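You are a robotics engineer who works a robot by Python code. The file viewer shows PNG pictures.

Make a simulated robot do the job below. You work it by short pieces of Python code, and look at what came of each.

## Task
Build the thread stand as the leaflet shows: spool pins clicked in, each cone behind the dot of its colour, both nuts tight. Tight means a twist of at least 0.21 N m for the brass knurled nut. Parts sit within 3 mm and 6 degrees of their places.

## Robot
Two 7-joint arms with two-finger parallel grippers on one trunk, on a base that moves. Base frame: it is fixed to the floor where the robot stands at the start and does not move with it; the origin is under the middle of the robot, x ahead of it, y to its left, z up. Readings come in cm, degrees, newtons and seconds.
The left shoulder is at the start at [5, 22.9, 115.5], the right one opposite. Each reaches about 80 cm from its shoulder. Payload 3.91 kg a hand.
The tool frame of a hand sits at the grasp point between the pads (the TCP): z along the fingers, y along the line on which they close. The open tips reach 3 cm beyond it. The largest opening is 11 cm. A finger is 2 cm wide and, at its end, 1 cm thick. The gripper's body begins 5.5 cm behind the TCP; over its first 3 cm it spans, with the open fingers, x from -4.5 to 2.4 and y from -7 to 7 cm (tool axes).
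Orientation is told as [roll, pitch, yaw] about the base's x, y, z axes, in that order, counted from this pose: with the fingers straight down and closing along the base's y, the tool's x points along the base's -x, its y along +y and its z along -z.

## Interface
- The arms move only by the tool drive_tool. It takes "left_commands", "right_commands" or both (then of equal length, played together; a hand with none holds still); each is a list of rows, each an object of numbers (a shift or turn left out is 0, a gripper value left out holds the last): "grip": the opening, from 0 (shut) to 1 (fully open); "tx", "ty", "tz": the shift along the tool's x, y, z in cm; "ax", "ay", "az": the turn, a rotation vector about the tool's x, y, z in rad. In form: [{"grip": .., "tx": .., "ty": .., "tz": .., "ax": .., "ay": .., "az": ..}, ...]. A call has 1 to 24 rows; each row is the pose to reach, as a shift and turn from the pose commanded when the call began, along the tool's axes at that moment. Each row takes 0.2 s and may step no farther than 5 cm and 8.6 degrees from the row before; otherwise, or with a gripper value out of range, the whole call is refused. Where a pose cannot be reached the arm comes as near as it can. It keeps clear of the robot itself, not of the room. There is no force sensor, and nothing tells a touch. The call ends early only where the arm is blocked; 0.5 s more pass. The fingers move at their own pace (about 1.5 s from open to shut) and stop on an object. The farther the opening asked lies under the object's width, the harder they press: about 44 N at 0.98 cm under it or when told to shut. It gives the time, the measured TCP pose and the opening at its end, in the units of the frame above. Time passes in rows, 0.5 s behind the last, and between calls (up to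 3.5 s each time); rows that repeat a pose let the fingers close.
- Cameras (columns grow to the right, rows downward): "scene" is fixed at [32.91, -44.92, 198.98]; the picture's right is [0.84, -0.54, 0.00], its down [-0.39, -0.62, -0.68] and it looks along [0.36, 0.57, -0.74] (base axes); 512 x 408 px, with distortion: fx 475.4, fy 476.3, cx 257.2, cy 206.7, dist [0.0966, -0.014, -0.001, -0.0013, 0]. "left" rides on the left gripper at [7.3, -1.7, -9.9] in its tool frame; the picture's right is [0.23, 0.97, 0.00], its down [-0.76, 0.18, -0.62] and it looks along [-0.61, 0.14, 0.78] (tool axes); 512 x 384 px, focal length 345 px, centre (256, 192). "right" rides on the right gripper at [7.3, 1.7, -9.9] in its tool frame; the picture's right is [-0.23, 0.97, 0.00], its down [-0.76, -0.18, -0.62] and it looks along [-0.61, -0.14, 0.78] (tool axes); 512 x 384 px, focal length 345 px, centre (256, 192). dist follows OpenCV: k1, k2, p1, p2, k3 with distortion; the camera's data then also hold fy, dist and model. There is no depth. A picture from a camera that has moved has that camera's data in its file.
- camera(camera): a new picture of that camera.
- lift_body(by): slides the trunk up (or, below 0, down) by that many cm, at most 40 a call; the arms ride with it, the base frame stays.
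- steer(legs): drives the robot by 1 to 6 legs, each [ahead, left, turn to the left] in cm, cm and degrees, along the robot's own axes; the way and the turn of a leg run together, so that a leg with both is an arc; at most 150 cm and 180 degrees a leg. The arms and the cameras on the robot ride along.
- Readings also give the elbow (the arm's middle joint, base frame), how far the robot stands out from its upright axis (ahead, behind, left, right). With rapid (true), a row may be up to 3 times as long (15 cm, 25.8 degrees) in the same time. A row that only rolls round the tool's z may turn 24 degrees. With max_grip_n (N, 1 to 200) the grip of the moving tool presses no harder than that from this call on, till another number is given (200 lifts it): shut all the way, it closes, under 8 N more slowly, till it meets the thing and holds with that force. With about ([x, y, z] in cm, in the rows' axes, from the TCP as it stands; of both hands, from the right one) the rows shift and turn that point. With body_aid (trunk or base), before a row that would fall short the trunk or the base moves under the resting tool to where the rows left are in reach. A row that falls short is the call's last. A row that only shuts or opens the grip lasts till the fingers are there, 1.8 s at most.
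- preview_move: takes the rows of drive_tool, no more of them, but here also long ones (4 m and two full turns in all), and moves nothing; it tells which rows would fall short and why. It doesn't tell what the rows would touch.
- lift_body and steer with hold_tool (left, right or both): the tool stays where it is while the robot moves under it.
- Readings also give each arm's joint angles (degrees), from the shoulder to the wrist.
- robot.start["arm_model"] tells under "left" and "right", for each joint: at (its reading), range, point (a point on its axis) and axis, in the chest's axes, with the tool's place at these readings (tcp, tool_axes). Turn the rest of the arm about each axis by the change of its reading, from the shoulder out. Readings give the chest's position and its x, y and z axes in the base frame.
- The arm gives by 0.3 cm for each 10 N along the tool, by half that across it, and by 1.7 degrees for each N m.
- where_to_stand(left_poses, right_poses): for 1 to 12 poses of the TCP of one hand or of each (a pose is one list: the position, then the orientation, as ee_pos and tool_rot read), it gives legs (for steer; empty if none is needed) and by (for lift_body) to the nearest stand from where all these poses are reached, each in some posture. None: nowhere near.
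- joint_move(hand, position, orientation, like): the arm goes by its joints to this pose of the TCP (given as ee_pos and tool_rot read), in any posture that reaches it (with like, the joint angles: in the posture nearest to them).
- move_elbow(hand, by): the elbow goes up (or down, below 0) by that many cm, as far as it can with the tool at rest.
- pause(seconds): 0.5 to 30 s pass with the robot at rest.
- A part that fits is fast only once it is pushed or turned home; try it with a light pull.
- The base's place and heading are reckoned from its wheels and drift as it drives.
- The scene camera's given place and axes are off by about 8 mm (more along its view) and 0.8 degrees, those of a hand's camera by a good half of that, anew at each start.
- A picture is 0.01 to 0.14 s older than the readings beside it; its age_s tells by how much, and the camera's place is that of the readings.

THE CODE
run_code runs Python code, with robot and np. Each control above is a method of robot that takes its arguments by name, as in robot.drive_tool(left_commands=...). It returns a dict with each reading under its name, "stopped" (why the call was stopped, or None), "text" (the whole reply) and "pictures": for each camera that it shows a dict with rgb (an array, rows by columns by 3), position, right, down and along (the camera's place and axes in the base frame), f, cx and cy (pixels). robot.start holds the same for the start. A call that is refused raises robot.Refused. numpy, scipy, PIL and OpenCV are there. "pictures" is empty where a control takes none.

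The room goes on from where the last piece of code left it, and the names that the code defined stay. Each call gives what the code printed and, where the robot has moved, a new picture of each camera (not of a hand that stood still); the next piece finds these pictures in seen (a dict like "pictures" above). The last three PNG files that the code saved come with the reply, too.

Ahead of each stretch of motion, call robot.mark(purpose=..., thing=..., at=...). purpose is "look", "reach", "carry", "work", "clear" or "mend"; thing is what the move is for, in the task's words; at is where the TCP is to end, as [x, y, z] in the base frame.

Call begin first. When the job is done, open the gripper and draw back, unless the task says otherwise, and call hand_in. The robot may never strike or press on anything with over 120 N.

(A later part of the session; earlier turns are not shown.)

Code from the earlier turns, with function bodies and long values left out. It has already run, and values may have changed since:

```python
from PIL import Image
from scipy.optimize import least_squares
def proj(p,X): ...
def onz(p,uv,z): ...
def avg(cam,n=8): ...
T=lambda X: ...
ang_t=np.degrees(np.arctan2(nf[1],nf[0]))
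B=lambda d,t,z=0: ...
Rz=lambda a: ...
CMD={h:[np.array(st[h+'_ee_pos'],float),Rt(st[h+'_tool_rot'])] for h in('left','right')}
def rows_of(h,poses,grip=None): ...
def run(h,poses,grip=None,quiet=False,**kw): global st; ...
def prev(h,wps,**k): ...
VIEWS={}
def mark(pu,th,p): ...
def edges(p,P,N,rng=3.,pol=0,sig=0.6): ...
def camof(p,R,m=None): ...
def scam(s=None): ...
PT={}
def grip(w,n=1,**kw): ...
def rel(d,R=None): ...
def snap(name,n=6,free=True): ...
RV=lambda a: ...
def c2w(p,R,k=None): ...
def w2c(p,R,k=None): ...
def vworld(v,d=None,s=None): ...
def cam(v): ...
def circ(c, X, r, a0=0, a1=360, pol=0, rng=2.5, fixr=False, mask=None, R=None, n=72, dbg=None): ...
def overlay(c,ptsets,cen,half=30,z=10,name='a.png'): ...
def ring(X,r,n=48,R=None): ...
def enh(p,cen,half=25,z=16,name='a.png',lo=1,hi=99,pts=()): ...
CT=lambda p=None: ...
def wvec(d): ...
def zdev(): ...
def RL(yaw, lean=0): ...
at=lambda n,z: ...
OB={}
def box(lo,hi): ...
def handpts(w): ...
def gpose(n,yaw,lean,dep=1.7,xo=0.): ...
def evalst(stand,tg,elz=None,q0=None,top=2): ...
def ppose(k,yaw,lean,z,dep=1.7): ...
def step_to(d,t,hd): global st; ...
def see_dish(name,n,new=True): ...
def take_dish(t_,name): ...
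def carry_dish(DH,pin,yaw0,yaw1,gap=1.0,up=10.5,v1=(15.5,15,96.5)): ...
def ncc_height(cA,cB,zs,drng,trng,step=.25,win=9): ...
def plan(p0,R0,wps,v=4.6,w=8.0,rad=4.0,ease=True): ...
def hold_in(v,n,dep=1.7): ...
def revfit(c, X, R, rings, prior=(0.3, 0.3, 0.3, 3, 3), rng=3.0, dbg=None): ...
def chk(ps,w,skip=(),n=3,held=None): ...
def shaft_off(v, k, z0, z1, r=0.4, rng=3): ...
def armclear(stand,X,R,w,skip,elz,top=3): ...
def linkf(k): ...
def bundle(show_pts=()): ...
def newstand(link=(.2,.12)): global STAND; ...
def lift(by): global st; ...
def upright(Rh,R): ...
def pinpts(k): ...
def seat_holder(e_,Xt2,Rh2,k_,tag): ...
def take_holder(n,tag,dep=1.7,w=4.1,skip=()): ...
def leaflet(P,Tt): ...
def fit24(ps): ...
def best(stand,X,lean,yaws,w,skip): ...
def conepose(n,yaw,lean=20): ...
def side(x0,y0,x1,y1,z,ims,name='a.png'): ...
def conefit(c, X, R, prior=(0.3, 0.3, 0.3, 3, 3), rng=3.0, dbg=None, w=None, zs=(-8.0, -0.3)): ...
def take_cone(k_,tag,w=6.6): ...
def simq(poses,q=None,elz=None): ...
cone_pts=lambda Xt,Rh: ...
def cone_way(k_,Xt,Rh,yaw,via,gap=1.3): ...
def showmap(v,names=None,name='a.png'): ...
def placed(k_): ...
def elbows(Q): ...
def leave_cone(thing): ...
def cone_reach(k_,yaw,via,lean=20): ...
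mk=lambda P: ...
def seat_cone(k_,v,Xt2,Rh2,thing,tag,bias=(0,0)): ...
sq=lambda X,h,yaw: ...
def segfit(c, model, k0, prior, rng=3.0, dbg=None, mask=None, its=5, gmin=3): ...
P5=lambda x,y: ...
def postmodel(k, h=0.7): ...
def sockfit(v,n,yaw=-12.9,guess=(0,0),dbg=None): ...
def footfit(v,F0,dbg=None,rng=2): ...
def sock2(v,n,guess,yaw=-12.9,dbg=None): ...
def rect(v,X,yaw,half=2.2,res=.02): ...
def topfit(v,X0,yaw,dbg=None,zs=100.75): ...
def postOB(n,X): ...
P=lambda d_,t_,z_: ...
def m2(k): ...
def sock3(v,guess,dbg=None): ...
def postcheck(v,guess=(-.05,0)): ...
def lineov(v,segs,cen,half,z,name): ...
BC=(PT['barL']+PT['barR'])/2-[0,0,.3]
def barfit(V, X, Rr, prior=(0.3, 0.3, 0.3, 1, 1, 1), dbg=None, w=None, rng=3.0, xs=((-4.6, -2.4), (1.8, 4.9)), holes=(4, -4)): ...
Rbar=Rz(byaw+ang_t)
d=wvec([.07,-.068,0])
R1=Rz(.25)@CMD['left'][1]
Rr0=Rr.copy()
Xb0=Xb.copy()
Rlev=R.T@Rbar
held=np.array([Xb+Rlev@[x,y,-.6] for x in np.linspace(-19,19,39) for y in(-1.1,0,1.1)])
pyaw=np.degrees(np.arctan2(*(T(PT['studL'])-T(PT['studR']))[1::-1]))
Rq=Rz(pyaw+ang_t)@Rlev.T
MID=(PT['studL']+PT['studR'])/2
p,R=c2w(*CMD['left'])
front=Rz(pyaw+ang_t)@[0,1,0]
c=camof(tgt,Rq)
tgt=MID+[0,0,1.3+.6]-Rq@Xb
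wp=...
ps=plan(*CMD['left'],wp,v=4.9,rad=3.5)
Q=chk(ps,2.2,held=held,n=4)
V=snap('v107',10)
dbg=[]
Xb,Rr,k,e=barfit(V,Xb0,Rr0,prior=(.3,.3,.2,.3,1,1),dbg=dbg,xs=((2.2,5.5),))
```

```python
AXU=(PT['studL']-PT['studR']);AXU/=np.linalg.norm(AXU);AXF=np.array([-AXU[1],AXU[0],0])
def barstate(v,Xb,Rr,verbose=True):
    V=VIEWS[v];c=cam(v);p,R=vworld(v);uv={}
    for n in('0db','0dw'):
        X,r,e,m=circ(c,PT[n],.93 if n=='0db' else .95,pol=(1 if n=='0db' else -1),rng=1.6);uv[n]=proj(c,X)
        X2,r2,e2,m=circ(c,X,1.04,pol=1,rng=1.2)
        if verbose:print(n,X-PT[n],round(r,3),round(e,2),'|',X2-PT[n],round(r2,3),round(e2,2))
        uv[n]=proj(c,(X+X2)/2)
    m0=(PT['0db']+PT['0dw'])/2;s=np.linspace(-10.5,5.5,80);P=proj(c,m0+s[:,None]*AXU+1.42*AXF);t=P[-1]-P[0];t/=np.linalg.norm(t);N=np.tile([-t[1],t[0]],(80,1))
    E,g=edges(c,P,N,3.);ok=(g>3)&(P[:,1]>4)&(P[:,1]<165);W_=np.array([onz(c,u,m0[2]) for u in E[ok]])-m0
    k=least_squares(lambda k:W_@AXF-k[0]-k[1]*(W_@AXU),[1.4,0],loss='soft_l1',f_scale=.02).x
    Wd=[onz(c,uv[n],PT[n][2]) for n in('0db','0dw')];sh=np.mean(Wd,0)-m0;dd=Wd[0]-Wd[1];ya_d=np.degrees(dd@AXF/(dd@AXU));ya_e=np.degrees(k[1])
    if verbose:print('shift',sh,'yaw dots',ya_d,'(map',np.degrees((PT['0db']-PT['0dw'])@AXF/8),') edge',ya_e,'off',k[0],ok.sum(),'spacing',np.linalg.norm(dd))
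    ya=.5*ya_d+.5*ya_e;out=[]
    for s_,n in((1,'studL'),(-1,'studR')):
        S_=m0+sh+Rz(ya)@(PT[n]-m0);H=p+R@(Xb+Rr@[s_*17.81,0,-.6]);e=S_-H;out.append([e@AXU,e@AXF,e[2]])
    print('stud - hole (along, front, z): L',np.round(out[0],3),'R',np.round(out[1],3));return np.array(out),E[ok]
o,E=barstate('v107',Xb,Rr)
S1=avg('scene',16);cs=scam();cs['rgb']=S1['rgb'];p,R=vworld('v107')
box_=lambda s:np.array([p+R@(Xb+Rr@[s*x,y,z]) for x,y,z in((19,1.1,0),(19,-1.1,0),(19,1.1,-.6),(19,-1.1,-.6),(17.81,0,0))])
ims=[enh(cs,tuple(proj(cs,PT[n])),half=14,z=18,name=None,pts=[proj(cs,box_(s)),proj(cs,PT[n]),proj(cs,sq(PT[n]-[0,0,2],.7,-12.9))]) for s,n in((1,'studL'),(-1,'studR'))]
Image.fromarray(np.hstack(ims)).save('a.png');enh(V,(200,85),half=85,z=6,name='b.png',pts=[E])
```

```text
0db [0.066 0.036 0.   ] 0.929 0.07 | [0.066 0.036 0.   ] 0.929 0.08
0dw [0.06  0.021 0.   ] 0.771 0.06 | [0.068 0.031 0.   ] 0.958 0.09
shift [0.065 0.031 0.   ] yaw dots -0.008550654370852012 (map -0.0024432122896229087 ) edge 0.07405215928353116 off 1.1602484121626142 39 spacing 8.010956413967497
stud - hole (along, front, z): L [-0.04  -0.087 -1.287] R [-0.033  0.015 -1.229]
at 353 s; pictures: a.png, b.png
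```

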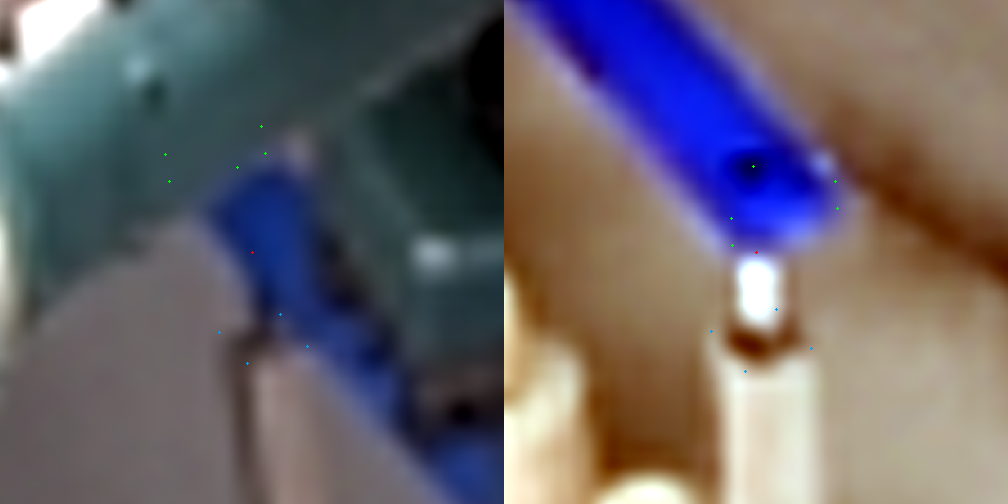

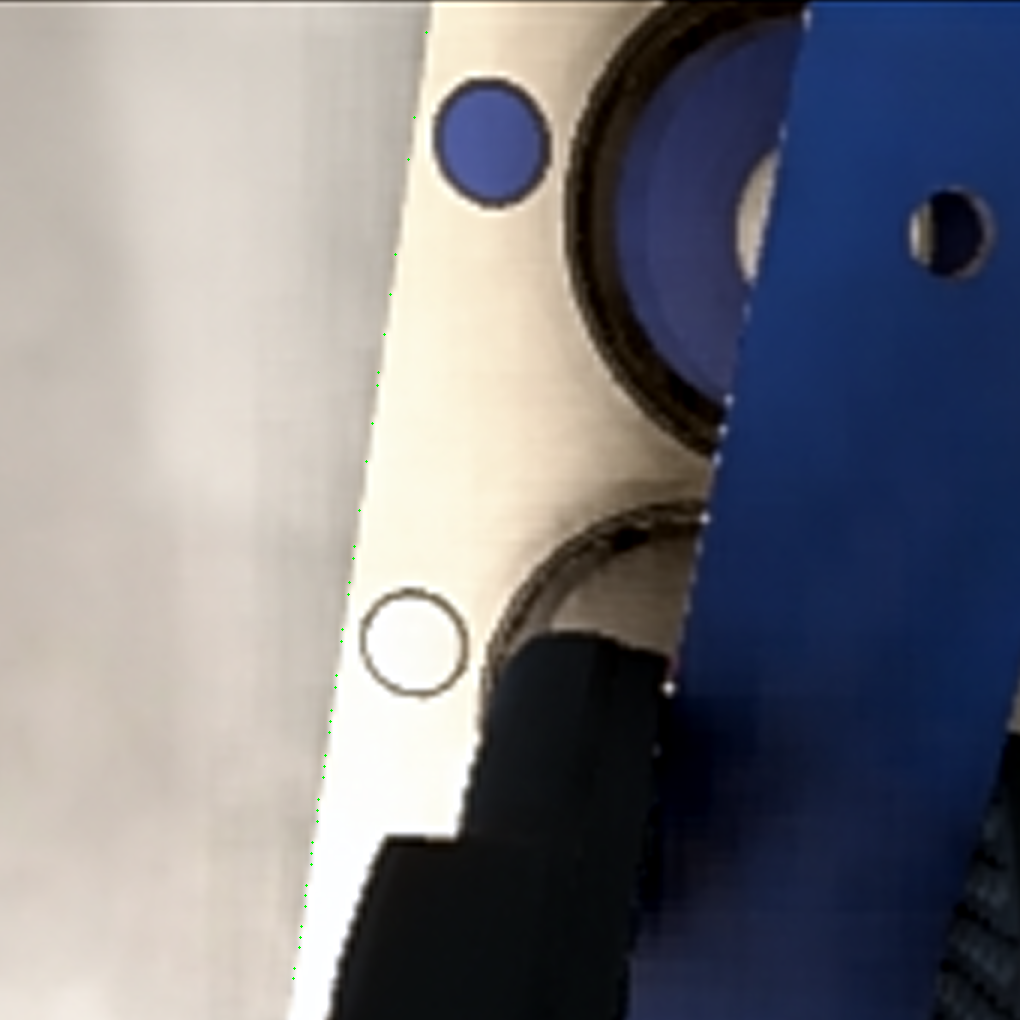

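```python
def barcorr(o,g=1.):
    t=o[:,:2].mean(0);ya=np.degrees((o[0,1]-o[1,1])/35.62);return wvec(g*(t[0]*AXU+t[1]*AXF)),Rz(g*ya)@CMD['left'][1]
d,R1=barcorr(o)
run('left',[rel(d-[0,0,z],R1) for z in(.55,.95)],0)
V=snap('v108',10,free=False);Xb,Rr,k,e=barfit(V,Xb0,Rr0,prior=(.3,.3,.2,.3,1,1),xs=((2.2,5.5),));print(k,e,zdev())
o,E=barstate('v108',Xb,Rr)
```

```text
left t 354.0 pos [ 98.46  89.92 105.97] rpy [0.2, 14.9, -93.1] w 2.13 dev [-0.383  0.217  0.084] q [  82.  124.  -87.   48.   82.  -84. -112.] elbT [ 20.  59. 124.] stop None
[-0.02  -0.006  0.024 -0.066  0.214 -0.01   1.103  0.226] 0.14122447161007246 0.027182326061691242
0db [-0.014  0.114  0.   ] 0.923 0.07 | [-0.014  0.114  0.   ] 0.923 0.07
0dw [-0.021  0.11   0.   ] 0.769 0.08 | [-0.018  0.114  0.   ] 0.959 0.08
shift [-0.016  0.113  0.   ] yaw dots -0.04089766842886708 (map -0.0024432122896229087 ) edge -0.0542001369269022 off 1.215665424418534 77 spacing 8.00335562931345
stud - hole (along, front, z): L [-0.087  0.11  -0.238] R [-0.081 -0.077 -0.273]
at 354 s; pictures: scene, left
```

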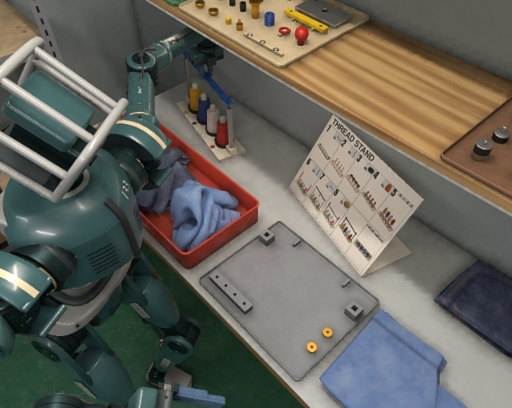

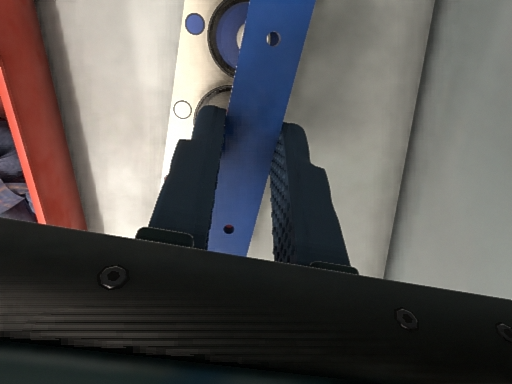

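```python
d,_=barcorr(o,.85);R1=Rz(.2)@CMD['left'][1]
run('left',[rel(d-[0,0,.08],R1)],0)
V=snap('v109',10,free=False);Xb,Rr,k,e=barfit(V,Xb0,Rr0,prior=(.3,.3,.2,.3,1,1),xs=((2.2,5.5),));print(k,e,zdev())
o,E=barstate('v109',Xb,Rr)
```

```text
left t 354.5 pos [ 98.5   89.86 105.71] rpy [0.2, 15.0, -92.7] w 2.13 dev [-0.325  0.228 -0.096] q [  82.  124.  -87.   49.   82.  -84. -112.] elbT [ 20.  59. 124.] stop None
[-0.017 -0.008  0.01  -0.093  0.014  0.011  1.101  0.228] 0.13723217325850226 -0.15281785816488025
0db [-0.034  0.114  0.   ] 0.922 0.07 | [-0.034  0.114  0.   ] 0.922 0.07
0dw [-0.044  0.116  0.   ] 0.773 0.08 | [-0.043  0.119  0.   ] 0.956 0.09
shift [-0.039  0.116  0.   ] yaw dots -0.06985969455435417 (map -0.0024432122896229087 ) edge -0.08003178925795028 off 1.2368317550687609 77 spacing 7.997555861808283
stud - hole (along, front, z): L [-0.005 -0.099 -0.179] R [ 0.002  0.036 -0.059]
at 355 s; pictures: scene
```

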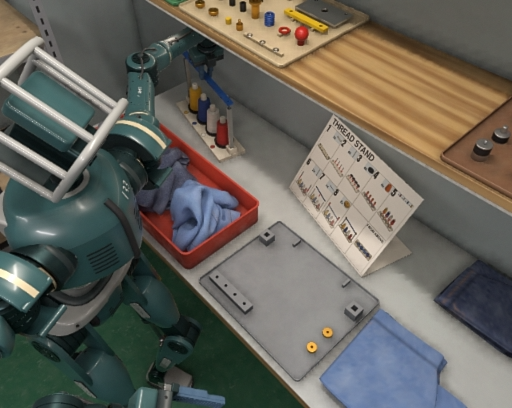

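```python
d=wvec(-.03*AXF)
run('left',[rel(d-[0,0,z]) for z in(.15,.45,.8)],0)
V=snap('v110',10,free=False);Xb2,Rr2,k,e=barfit(V,Xb,Rr,prior=(.3,.3,.2,.3,2,1),xs=((2.2,5.5),));print(k,e,zdev())
o,E=barstate('v110',Xb2,Rr2)
def barscene(v,Xb,Rr):
    S1=avg('scene',16);cs=scam();cs['rgb']=S1['rgb'];p,R=vworld(v)
    box_=lambda s:np.array([p+R@(Xb+Rr@[s*x,y,z]) for x,y,z in((19,1.1,0),(19,-1.1,0),(19,1.1,-.6),(19,-1.1,-.6),(17.81,0,0))])
    ims=[enh(cs,tuple(proj(cs,PT[n])),half=14,z=18,name=None,pts=[proj(cs,box_(s)),proj(cs,PT[n]),proj(cs,sq(PT[n]-[0,0,2],.7,-12.9))]) for s,n in((1,'studL'),(-1,'studR'))]
    Image.fromarray(np.hstack(ims)).save('a.png')
barscene('v110',Xb2,Rr2)
```

```text
left t 355.4 pos [ 98.62  89.8  105.04] rpy [0.2, 14.9, -92.7] w 2.13 dev [-0.235  0.169  0.034] q [  83.  123.  -89.   48.   82.  -84. -112.] elbT [ 20.  59. 124.] stop None
[-0.01   0.003  0.015 -0.083  0.128 -0.029  1.101  0.227] 0.14966592089015712 -0.022819700430531498
0db [-0.051  0.09   0.   ] 0.929 0.06 | [-0.052  0.09   0.   ] 0.928 0.07
0dw [-0.062  0.071  0.   ] 0.773 0.08 | [-0.051  0.076  0.   ] 0.956 0.09
shift [-0.054  0.082  0.   ] yaw dots -0.03365125923442021 (map -0.0024432122896229087 ) edge -0.08091402955541858 off 1.2548905057484139 76 spacing 8.017905504687276
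stud - hole (along, front, z): L [0.03  0.072 0.561] R [0.037 0.191 0.563]
at 355 s; pictures: scene, left, a.png
```

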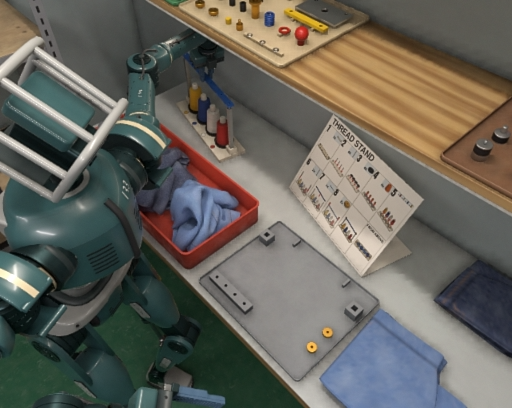

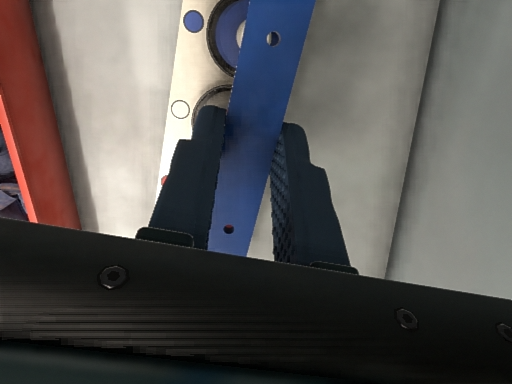

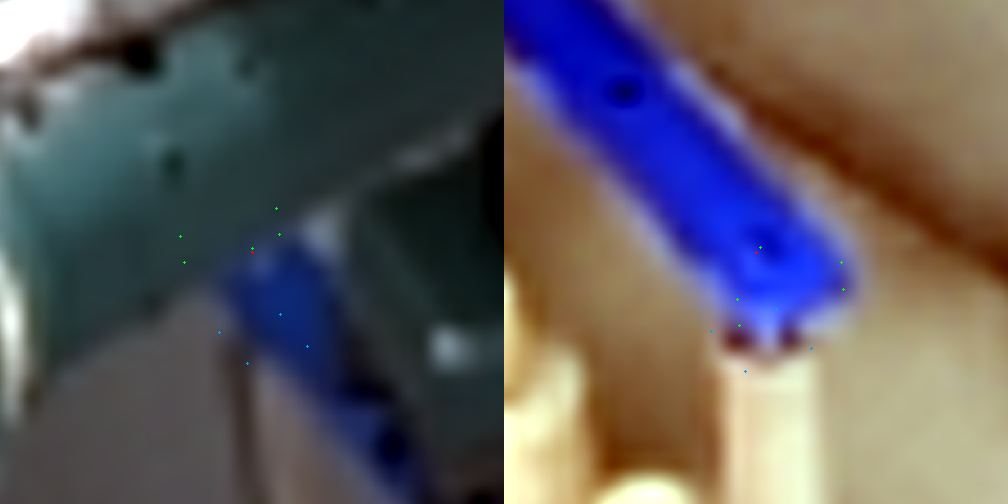

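```python
d=wvec(.07*AXF)
run('left',[rel(d-[0,0,z]) for z in(.4,1.0,1.45,1.65)],0)
V=snap('v111',10,free=False);Xb2,Rr2,k,e=barfit(V,Xb,Rr,prior=(.3,.3,.2,.3,2,1),xs=((2.2,5.5),));print(k,e,zdev())
o,E=barstate('v111',Xb2,Rr2);barscene('v111',Xb2,Rr2)
```

```text
left t 356.5 pos [ 98.51  89.61 103.63] rpy [0.2, 15.0, -92.7] w 2.13 dev [-0.275 -0.024  0.274] q [  86.  124.  -92.   49.   82.  -82. -111.] elbT [ 20.  59. 123.] stop None
[-0.    -0.003 -0.021 -0.078 -0.446  0.056  1.099  0.231] 0.13464084145579486 0.21717649989651022
0db [0.009 0.062 0.   ] 0.929 0.08 | [0.009 0.062 0.   ] 0.929 0.07
0dw [-0.006  0.047  0.   ] 0.773 0.06 | [-0.005  0.046  0.   ] 0.956 0.09
shift [0.002 0.054 0.   ] yaw dots -0.10177011572230796 (map -0.0024432122896229087 ) edge -0.03685320347855255 off 1.1998420028203838 60 spacing 8.017376200215747
stud - hole (along, front, z): L [ 0.153 -0.141  1.77 ] R [0.157 0.015 2.17 ]
at 357 s; pictures: scene, left, a.png
```

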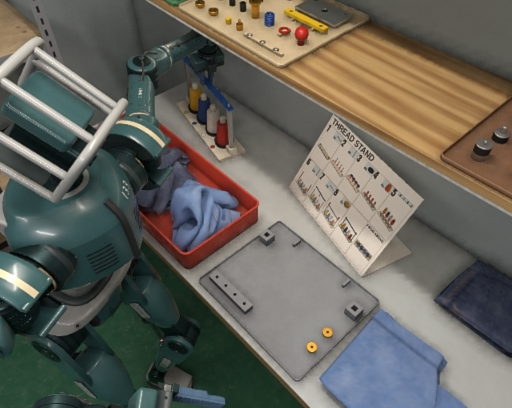

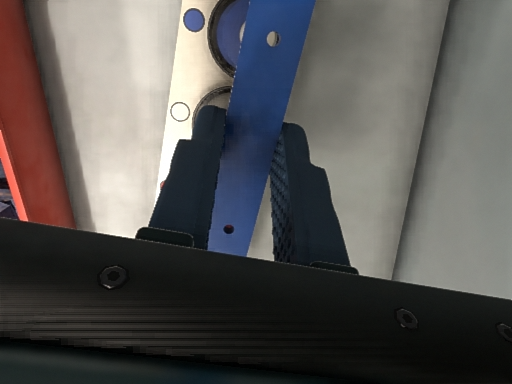

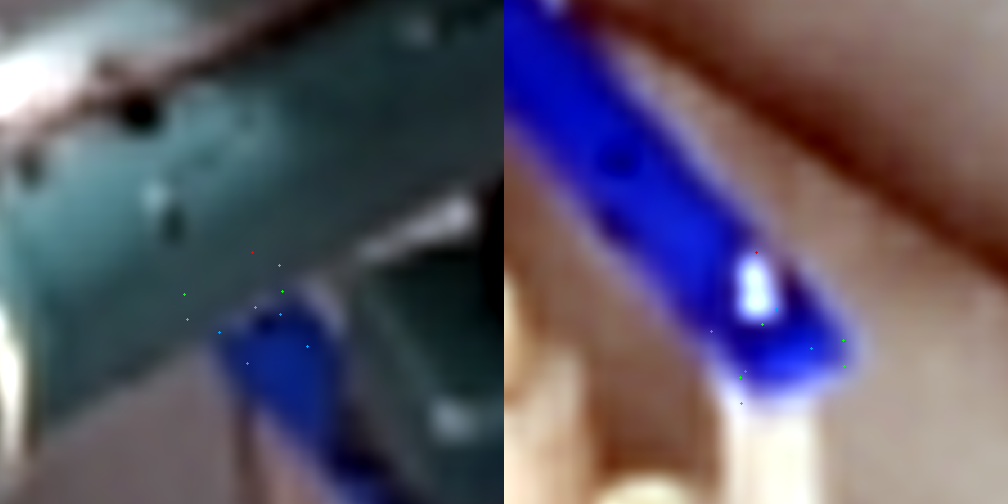

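```python
def nutfit(c,X,R,ph,prior=(.3,.3,.1,8,.1,.3,.3),dbg=None,a0=1.25,faces=range(12),rng=2.5,hole=True,mask=None):
    # X: centre of the top face; R: axes (z up); ph: angle of a flat's normal; returns shift(3), angle, half width over flats
    def m(k):
        Q=R@RV([k[5],k[6],0]);P=lambda th,u,a:X+k[:3]+Q@(Rz(th)@[a,u,0]);S=[(P(k[3]+30*i,-.24,k[4]),P(k[3]+30*i,.24,k[4])) for i in faces]
        return S
    k,r=segfit(c,m,[0,0,0,ph,a0,0,0],prior,dbg=dbg,rng=rng,mask=mask);return k,np.round(np.nanstd([x for x in r if x is not None]),2)
ims=[]
for v,n in(('v69b','nut2'),('v68','nut2'),('v65b','nut2'),('v60','nut1')):
    c=cam(v);best=None
    for ph in(0,10,20):
        dbg=[];k,e=nutfit(c,PT[n],Rz(ang_t),ph,prior=(.3,.3,.01,8,.1,.01,.01),dbg=dbg,rng=3.5,faces=[i for i in range(12)])
        if best is None or e<best[1]:best=(k,e,dbg)
    print(v,n,T(PT[n]+best[0][:3]),best[0][3:5],best[1]);ims.append(enh(VIEWS[v],tuple(proj(c,PT[n])),half=42,z=6,name=None,pts=best[2]+[proj(c,ring(at(n,80.35),1.28,36))]))
Image.fromarray(np.vstack([np.hstack(ims[:2]),np.hstack(ims[2:])])).save('a.png')
```

```text
v69b nut2 [ 17.266 -18.402  81.739] [15.123  1.354] 0.16
v68 nut2 [ 17.313 -18.454  81.739] [3.325 1.362] 0.26
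v65b nut2 [ 17.286 -18.408  81.739] [14.779  1.35 ] 0.34
v60 nut1 [ 11.129 -18.405  81.739] [-10.626   1.316] 0.13
at 357 s; pictures: a.png
```

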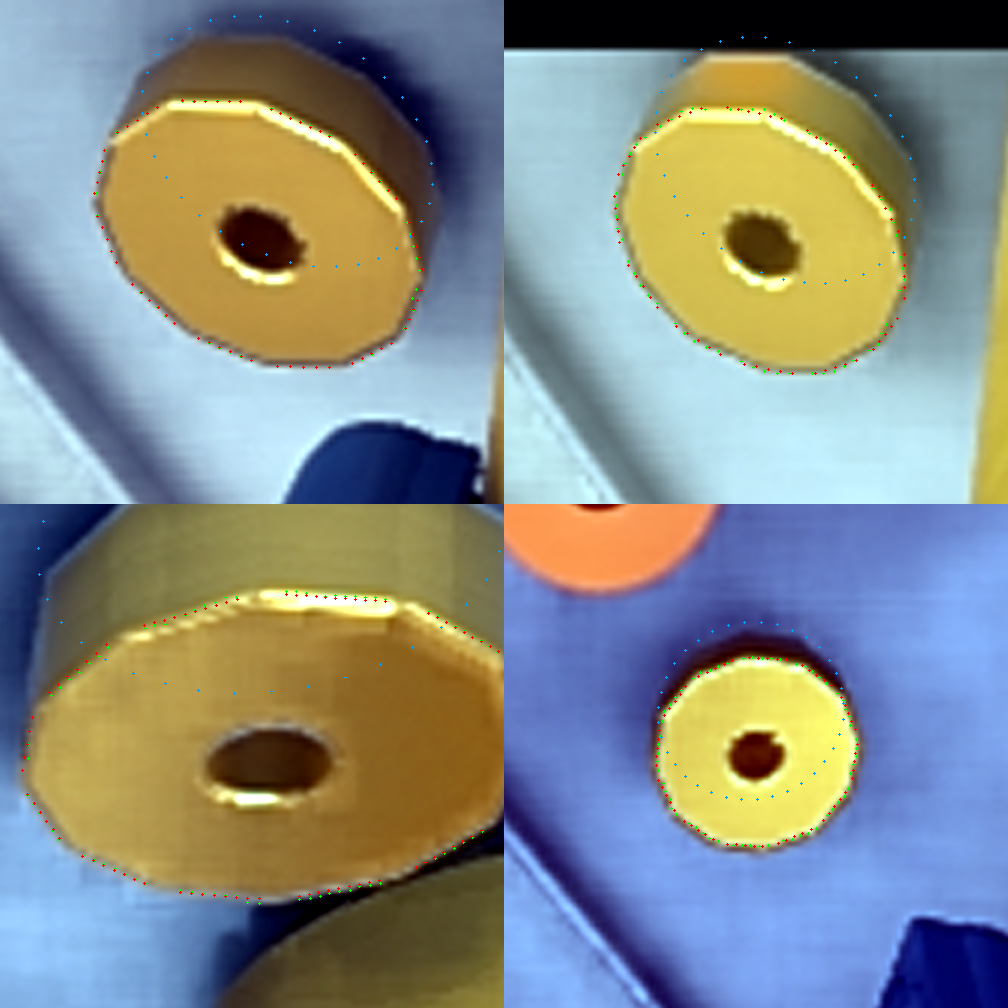

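```python
def barOB(P,Tt):
    q=P-MID;q=np.abs(np.stack([q@AXU,q@AXF,P[:,2]-101.15],1))-[19,1.1,.3];return np.linalg.norm(np.maximum(q,0),axis=1)+np.minimum(q.max(1),0)
OB['topbar']=barOB
p,R=c2w(*CMD['left']);N2=B(17.29,-18.42,81.74);Rn=RL(45,0);hov=N2+[0,0,5.2]
up=[w2c(p+[0,0,z],R) for z in(.15,1.,2.2)]
wp=[w2c(p+5*AXF+[0,0,2.6],RL(-98,-12)),w2c(B(36,48,104),RL(-62,-4)),w2c(B(24,8,98),RL(5,0)),w2c(hov+B(.5,2.5,4)-B(0,0),Rn),(*w2c(hov,Rn),.6)]
ps=up+plan(*up[-1],wp,v=4.9,w=8.4,rad=3);Q=chk(ps,4.,n=6);print(np.array(elbows(Q[::3])).tolist(),[round(q[6]) for q in Q]);print(robot.preview_move(left_commands=rows_of('left',ps[1::2]+[w2c(hov-[0,0,3.2],Rn)]))['text'])
```

```text
28 rows; end q [ 75.  16. -94.  50.  84. -75. 145.] maxj4 130 min room [((0.9, 'fing', 'topbar'), 0), ((0.9, 'fing', 'topbar'), 1), ((1.1, 'fing', 'topbar'), 3), ((1.3, 'fing', 'topbar'), 2), ((1.6, 'fing', 'topbar'), 4), ((1.9, 'fing', 'topbar'), 5)]
[[20.0, 59.0, 123.0], [18.0, 60.0, 124.0], [12.0, 63.0, 124.0], [12.0, 63.0, 123.0], [18.0, 60.0, 122.0], [27.0, 51.0, 122.0], [33.0, 37.0, 121.0], [31.0, 23.0, 119.0], [23.0, 12.0, 116.0], [20.0, 10.0, 114.0]] [-111, -112, -112, -109, -100, -84, -70, -55, -41, -26, -10, 7, 24, 41, 57, 73, 88, 102, 114, 124, 133, 139, 145, 149, 149, 147, 145, 145]
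every row is in reach
at 357 s; pictures: scene
```

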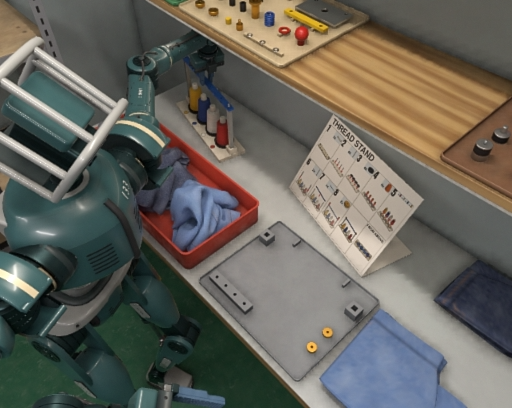

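```python
mark('clear','bar',CMD['left'][0]+[0,0,2.5])
run('left',[w2c(p+[0,0,z],R) for z in(.15,1.1,2.1,2.5)],4.,max_grip_n=45)
V=snap('v112',6,free=False);p_,R_=vworld('v112');X3,R3,k,e=barfit(V,R_.T@(MID-[0,0,1.4]-p_),R_.T@Rz(pyaw+ang_t),prior=(.3,.3,.3,.3,2,1),xs=((-5.5,5.5),));print(k,e)
o,E=barstate('v112',X3,R3,False)
wp=[w2c(p+6*AXF+[0,0,2.5]-2*AXU,RL(-95,-11)),w2c(B(36,48,104),RL(-62,-4)),w2c(B(24,8,98),RL(5,0)),w2c(hov+B(.5,2.5,4)-B(0,0),Rn),(*w2c(hov,Rn),.7)]
ps=fit24(plan(*CMD['left'],wp,v=4.95,w=8.5,rad=3));chk(ps,4.,n=3)
mark('reach','brass nut',w2c(N2+[0,0,2.06],Rn)[0]);run('left',ps,4.)
V=snap('v113',8);c=cam('v113');dbg=[];k,e=nutfit(c,N2,Rz(ang_t),15,prior=(.3,.3,.01,8,.05,.01,.01),a0=1.35,dbg=dbg,rng=4);print(k,e)
enh(V,tuple(proj(c,N2)),half=50,z=8,pts=dbg)
```

```text
left t 357.8 pos [ 98.48  89.78 105.86] rpy [0.2, 15.0, -92.7] w 4.04 dev [-0.31   0.145  0.004] q [  82.  124.  -87.   49.   82.  -84. -112.] elbT [ 20.  59. 124.] stop None
[ 0.082 -0.056  0.02  -0.029 -0.037  0.056  1.103  0.234] 0.13306769764309306
stud - hole (along, front, z): L [ 0.011 -0.153  1.987] R [0.021 0.356 2.01 ]
24 rows; end q [ 75.  16. -94.  50.  84. -75. 144.] maxj4 129 min room [((1.2, 'fing', 'topbar'), 0), ((2.0, 'fing', 'topbar'), 1), ((2.2, 'fing', 'nut2'), 23)]
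left t 362.9 pos [81.88 -4.11 87.  ] rpy [0.0, 0.0, 54.9] w 4.04 dev [-0.066  0.105  0.037] q [ 76.  16. -95.  50.  85. -74. 145.] elbT [ 20.  10. 114.] stop None
[-0.01  -0.035 -0.    14.803  1.299  0.    -0.   ] 0.23
at 363 s; pictures: scene, left, a.png
```

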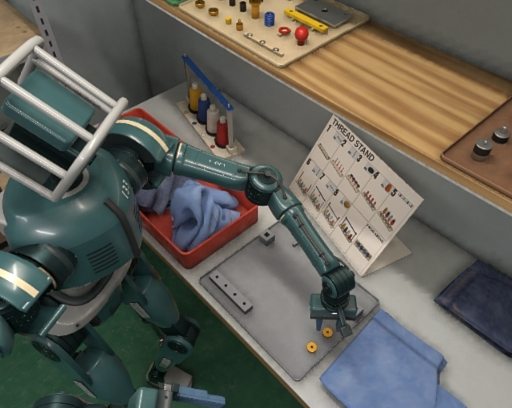

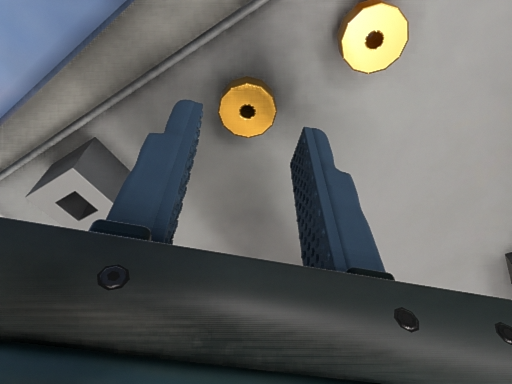

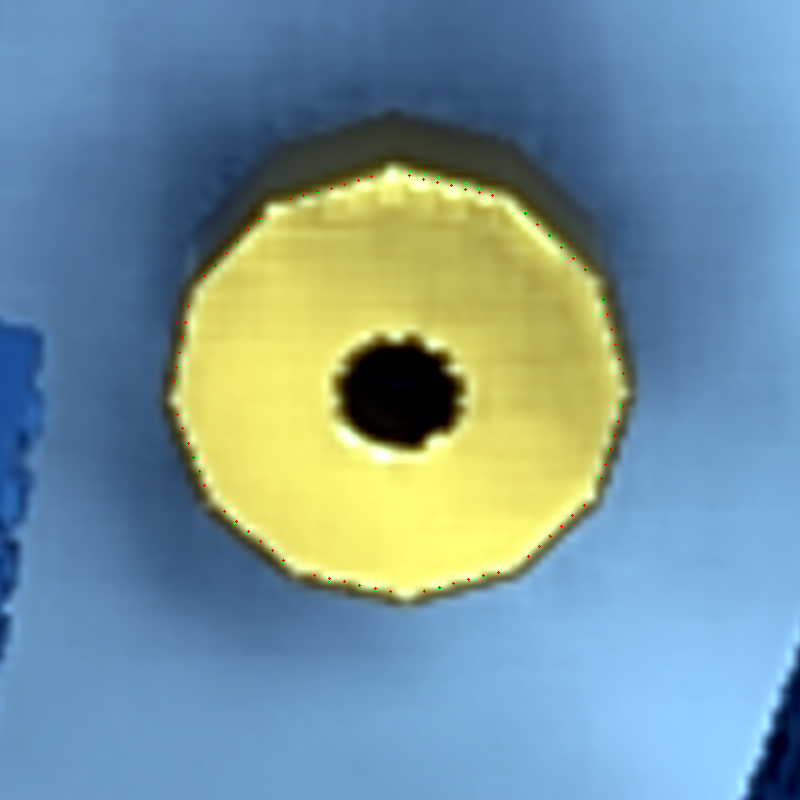

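```python
p,R=vworld('v113');Xn=N2+k[:3];dW=Xn+[0,0,2.06]-p;print(dW)
k1,e1=nutfit(c,PT['nut1'],Rz(ang_t),19,prior=(.3,.3,.01,8,.05,.01,.01),a0=1.3,rng=4);print('nut1',T(PT['nut1']+k1[:3]),k1[3],e1);N1=PT['nut1']+k1[:3];N1yaw=k1[3]
d=wvec([dW[0],dW[1],0])
run('left',[rel(d+[0,0,dW[2]*f]) for f in(.3,.7,.93,1)],[3.9,3.7,3.6,3.6])
V=snap('v114',8,free=False);p,R=vworld('v114');dbg=[]
k,e=nutfit(CT(V),R.T@(Xn-p),R.T@Rz(ang_t),14.8,prior=(.3,.3,.01,8,.05,.01,.01),a0=1.3,dbg=dbg,rng=4);print('in tool',R.T@(Xn-p)+k[:3],k,e)
enh(V,(245,150),half=60,z=7,pts=dbg)
o,E=barstate('v112',X3,R3,True);enh(VIEWS['v112'],(230,100),half=100,z=5,name='b.png',pts=[E])
```

```text
[ 0.107 -0.053 -3.19 ]
nut1 [ 11.112 -18.431  81.739] 14.89193139376235 0.16
left t 364.1 pos [81.98 -4.16 83.91] rpy [0.0, 0.0, 55.2] w 3.56 dev [-0.073  0.109  0.137] q [ 72.  14. -94.  45.  84. -72. 142.] elbT [ 19.  10. 112.] stop None
in tool [-0.01   0.007  2.163] [-0.067  0.08  -0.    15.025  1.313  0.    -0.   ] 0.28
0db [-0.061  0.135  0.   ] 0.924 0.07 | [-0.062  0.134  0.   ] 0.924 0.07
0dw [-0.186  0.245  0.   ] 1.072 0.35 | [-0.286  0.184  0.   ] 0.964 0.09
shift [-0.149  0.174  0.   ] yaw dots -1.2907334240724742 (map -0.0024432122896229087 ) edge -0.23578739363297746 off 1.2731189020783424 58 spacing 7.93136820391431
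stud - hole (along, front, z): L [ 0.011 -0.153  1.987] R [0.021 0.356 2.01 ]
at 364 s; pictures: scene, left, a.png, b.png
```

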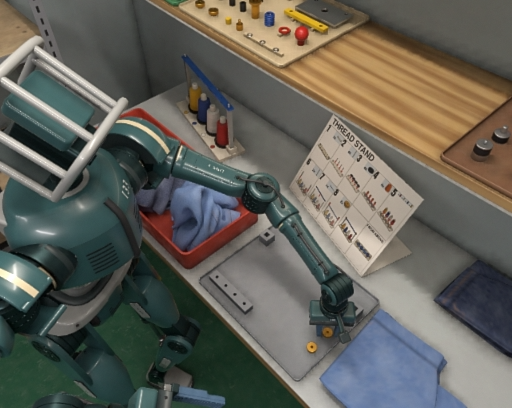

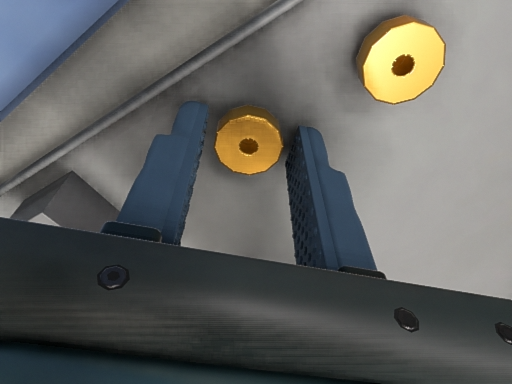

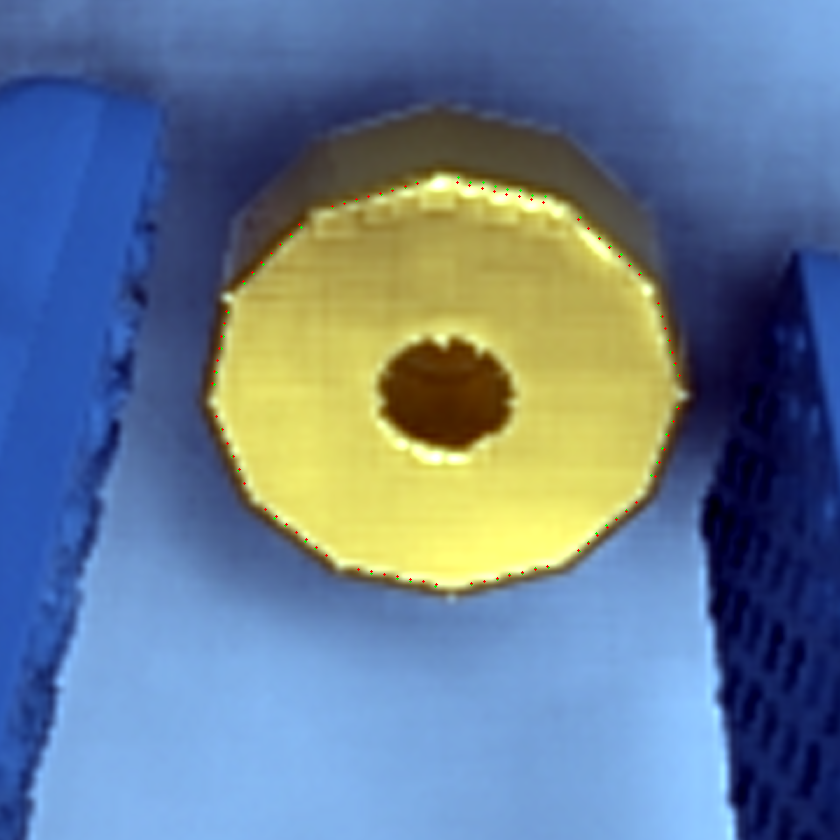

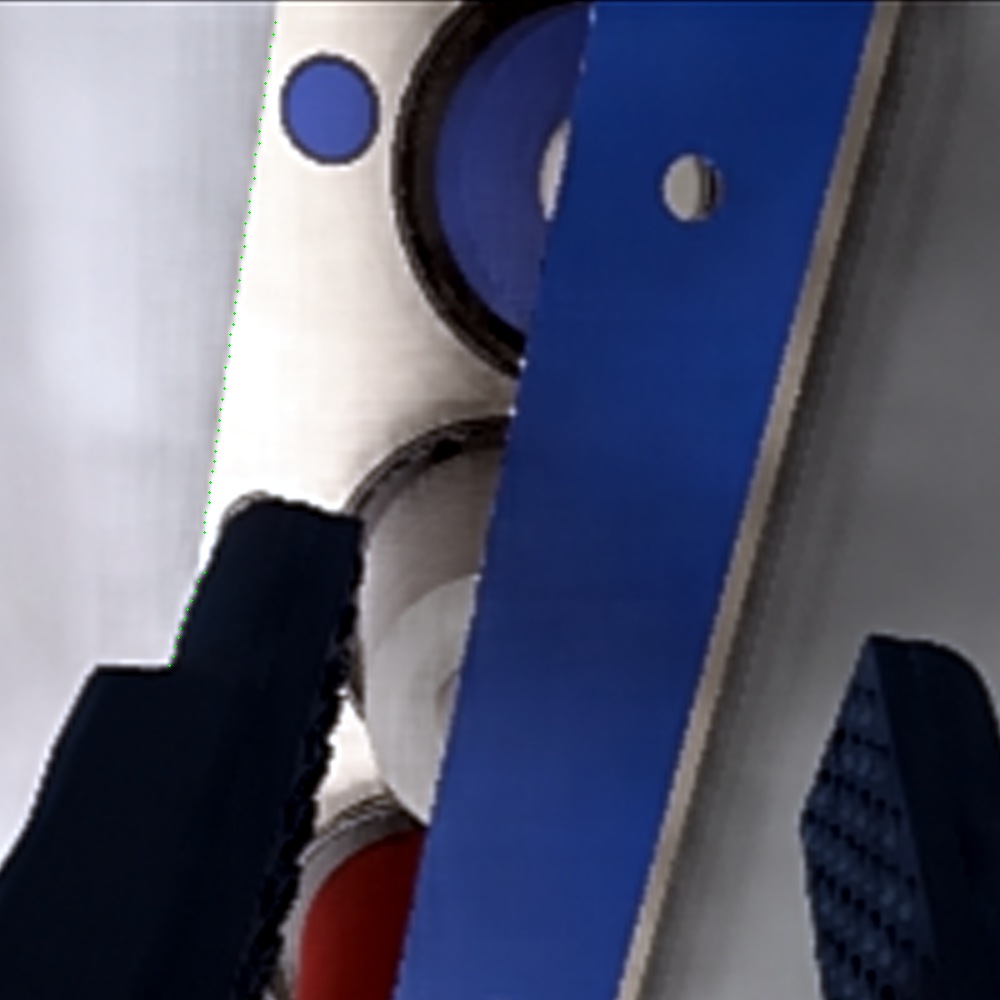

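```python
grip(0,max_grip_n=12)
V=snap('v115',8,free=False);p,R=vworld('v115');dbg=[];OB.pop('nut2')
Rnut=R.T@Rz(ang_t);k,e=nutfit(CT(V),np.array([-.01,0,2.163]),Rnut,15,prior=(.3,.3,.01,8,.05,.01,.01),a0=1.31,dbg=dbg,rng=2.5,faces=[0,1,2,3,6,7,8,9]);NT=np.array([-.01,0,2.163])+k[:3];print(NT,k,e)
enh(V,(245,150),half=60,z=7,pts=dbg)
held=np.vstack([ring([0,0,z],1.4,12) for z in(2.2,3.55)])
def nut_way(n,yaw,via,gap=.8,off=1.3):
    Rt_=RL(yaw,0);tgt=PT[n]+[0,0,gap+3.55]-off*Rt_[:,0]
    return via+[w2c(tgt+B(-2,-3,.4)-B(0,0),RL(yaw-4,0)),(*w2c(tgt,Rt_),.5)],tgt,Rt_
p,R=c2w(*CMD['left'])
wp,tgt,Rt_=nut_way('studR',147,[w2c(p+B(.2,.8,4)-B(0,0),R),w2c(B(24,6,98),RL(58,0)),w2c(B(36,36,106),RL(108,0))])
ps=plan(*CMD['left'],wp,v=4.8,rad=3.5);Q=chk(ps,2.7,held=held,n=5);print([round(q[6]) for q in Q]);prev('left',wp)
```

```text
left t 365.3 pos [81.97 -4.16 83.93] rpy [0.0, -0.1, 55.2] w 2.68 dev [-0.083  0.109  0.157] q [ 72.  14. -94.  45.  84. -72. 142.] elbT [ 19.  10. 112.] stop None
[-0.003  0.027  2.163] [ 0.007  0.027 -0.    15.055  1.317 -0.    -0.   ] 0.33
22 rows; end q [ 60. 134. -84.  82. 113. -77. 159.] maxj4 126 min room [((-0.4, 'fore', 'strip'), 18), ((-0.4, 'fore', 'strip'), 19), ((-0.3, 'fore', 'strip'), 20), ((-0.2, 'fore', 'strip'), 17), ((-0.2, 'fore', 'strip'), 21)]
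[145, 152, 158, 163, 166, 168, 168, 170, 170, 170, 170, 169, 166, 163, 162, 161, 161, 162, 161, 160, 159, 159]
23 rows
every row is in reach
at 365 s; pictures: scene, left, a.png
```

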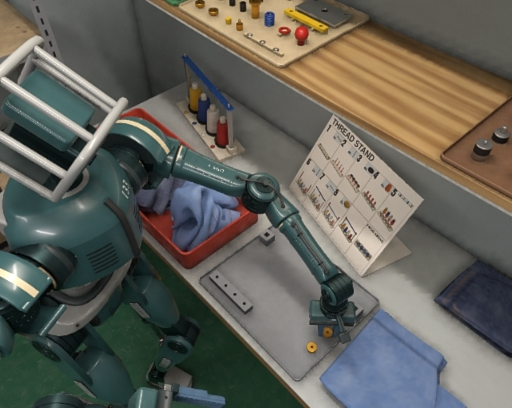

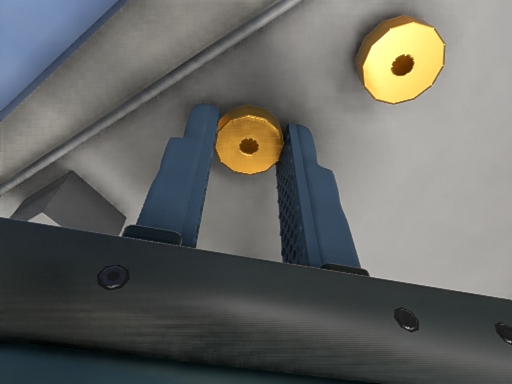

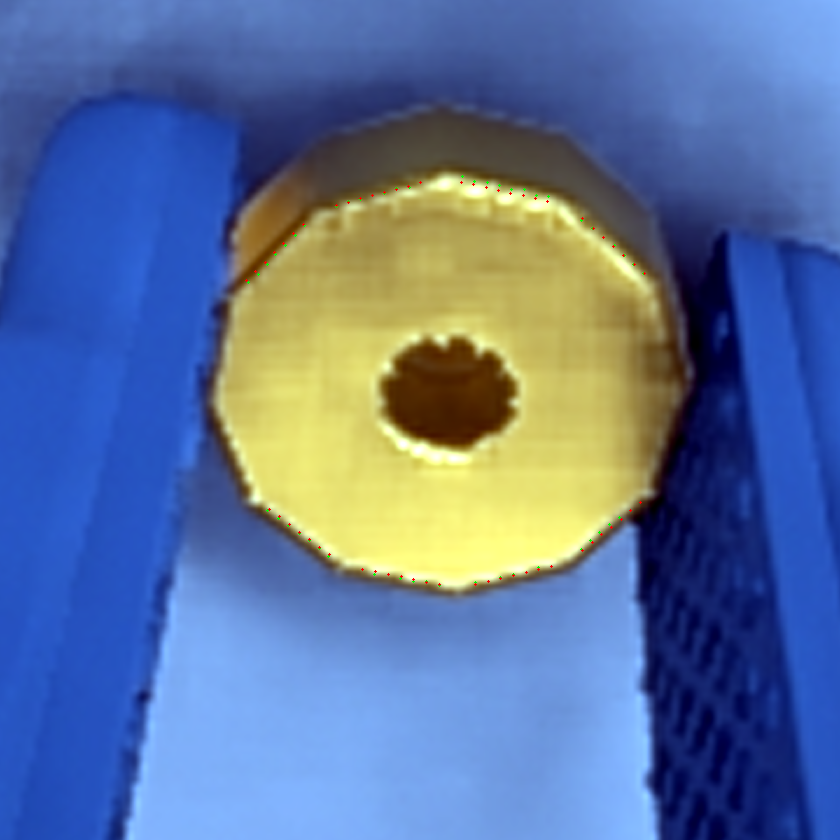

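```python
wp,tgt,Rt_=nut_way('studR',145,[w2c(p+B(.2,.8,4)-B(0,0),RL(42,0)),w2c(B(23,8,98),RL(36,0)),w2c(B(34,32,104.5),RL(78,0))],gap=.7)
ps=plan(*CMD['left'],wp,v=4.9,w=8.4,rad=3.5);Q=chk(ps,2.7,held=held,n=5);print([round(q[6]) for q in Q],np.array(elbows(Q[::3]+Q[-1:])).tolist());prev('left',wp)
```

```text
24 rows; end q [ 87. 131. -83.  82.  92. -95. 161.] maxj4 128 min room [((0.7, 'held', 'pR_t'), 22), ((0.7, 'held', 'pR_t'), 23), ((0.9, 'held', 'pR_t'), 21), ((1.5, 'fing', 'pR_t'), 20), ((2.4, 'fore', 'strip'), 19)]
[143, 147, 151, 152, 153, 152, 149, 150, 151, 150, 149, 147, 145, 147, 149, 152, 154, 157, 160, 162, 164, 162, 161, 161] [[20.0, 10.0, 114.0], [30.0, 21.0, 118.0], [33.0, 34.0, 120.0], [29.0, 49.0, 122.0], [21.0, 58.0, 122.0], [17.0, 61.0, 123.0], [15.0, 62.0, 123.0], [16.0, 61.0, 123.0], [16.0, 61.0, 123.0]]
25 rows
every row is in reach
at 365 s; pictures: scene
```

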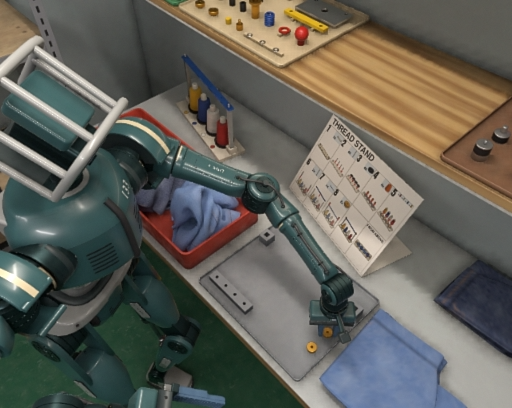

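```python
mark('carry','brass nut',at('studR',106.3));run('left',ps,0)
V=snap('v116',10);c=cam('v116');p,R=vworld('v116')
def barlines(n):
    s=1 if n=='studL' else -1;O=at(n,101.45);P=lambda a,b:O+s*a*AXU+b*AXF
    return [np.linspace(P(1.19,1.1),P(-6,1.1),30),np.linspace(P(1.19,-1.1),P(-6,-1.1),30),np.linspace(P(1.19,1.1),P(1.19,-1.1),12)]
enh(V,(256,110),half=100,z=5,pts=[proj(c,np.vstack(barlines('studR'))),proj(c,ring(PT['studR'],.2,12))])
```

```text
left t 370.6 pos [ 96.48  73.43 107.17] rpy [0.2, 0.1, 154.9] w 2.68 dev [-0.228  0.312  0.112] q [ 89. 131. -82.  82.  90. -98. 161.] elbT [ 16.  61. 122.] stop None
at 371 s; pictures: scene, left, a.png
```

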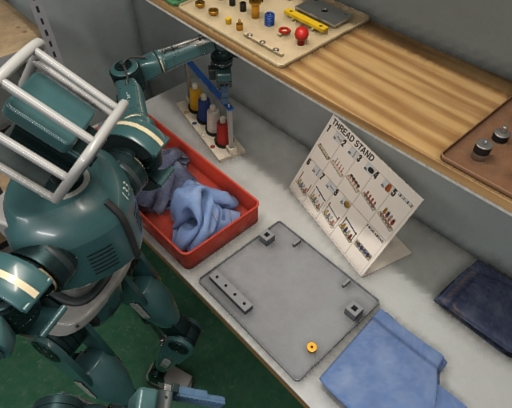

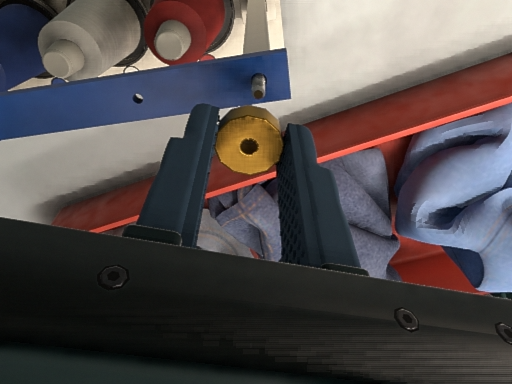

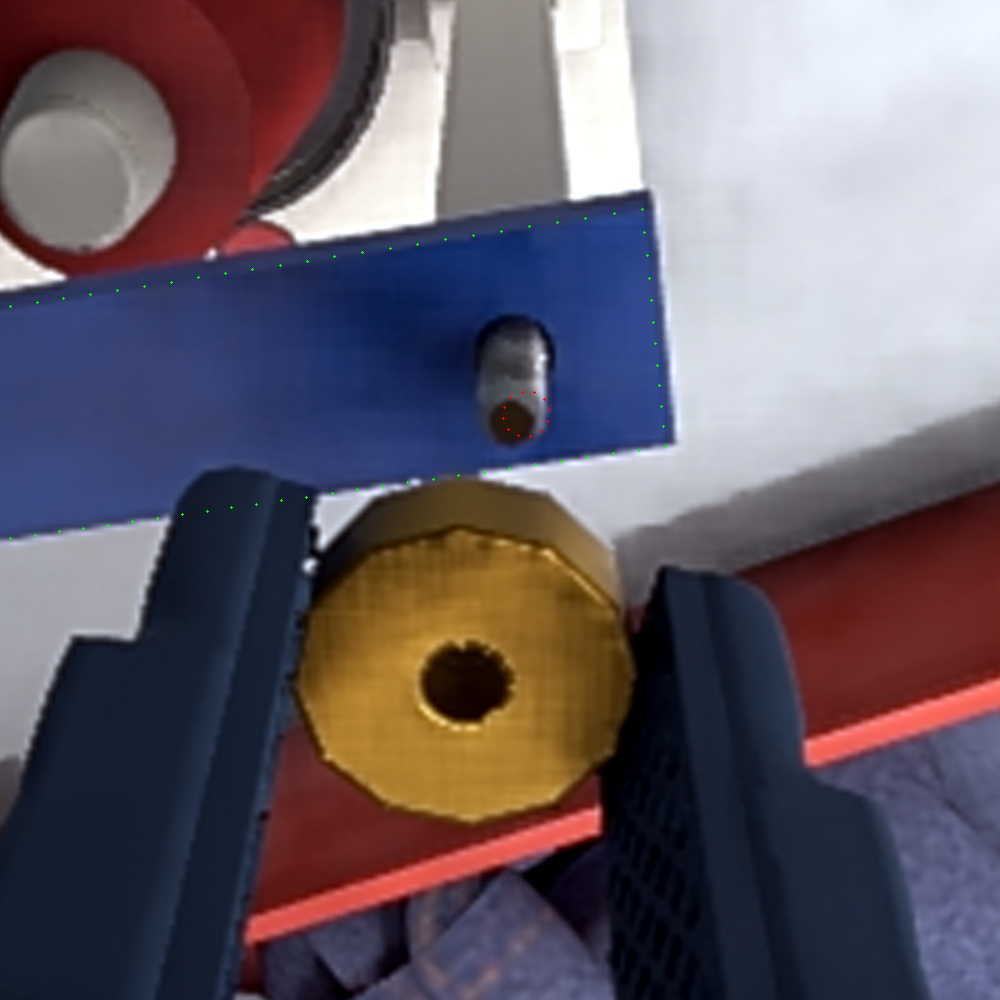

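```python
def endfit(v,n,O,segs,dbg=None,rng=3.):
    # bar end: shift of the end hole's centre (along, front); segs in (outward, front) cm
    s=1 if n=='studL' else -1
    def m(k):
        P=lambda a,b,z=0:O+(k[0]+s*a)*AXU+(k[1]+b)*AXF+[0,0,z];return [(P(*a),P(*b)) for a,b in segs]
    k,r=segfit(cam(v),m,[0,0],[.4,.4],dbg=dbg,rng=rng);return O+k[0]*AXU+k[1]*AXF,r
dbg=[];tip,r,e,m=circ(c,onz(c,(156+512/5,10+421/5),102.85),.2,pol=1,rng=1.8,dbg=dbg);print('tip',T(tip)-T(PT['studR']),r,e)
SEG=[((1.2,-.9,0),(1.2,.1,0)),((.9,-1.1,-.6),(-5,-1.1,-.6)),((-4,1.1,0),(-7,1.1,0))]
O1,r=endfit('v116','studR',at('studR',101.45),SEG,dbg);print(T(O1)-T(PT['studR']),r);REF=tip-O1
k,e=nutfit(CT(V),NT,Rnut,15,prior=(.3,.3,.01,8,.05,.01,.01),a0=1.31,rng=2.,faces=[0,1,2,3,6,7,8,9]);print(k,e)
NB=NT+[0,0,1.39];go_=tip-(p+R@NB);print('to go',R.T@go_,'axis',R[:,2])
enh(V,(256,110),half=100,z=5,pts=dbg)
```

```text
tip [-0.027  0.145  0.   ] 0.19325607661562552 0.12543534237293516
[-0.037 -0.085 -1.4  ] [0.01, 0.06, -0.17]
[-0.026 -0.005  0.    14.544  1.305  0.     0.   ] 0.38
to go [1.296 0.059 0.785] axis [-0.001 -0.003 -1.   ]
at 371 s; pictures: a.png
```

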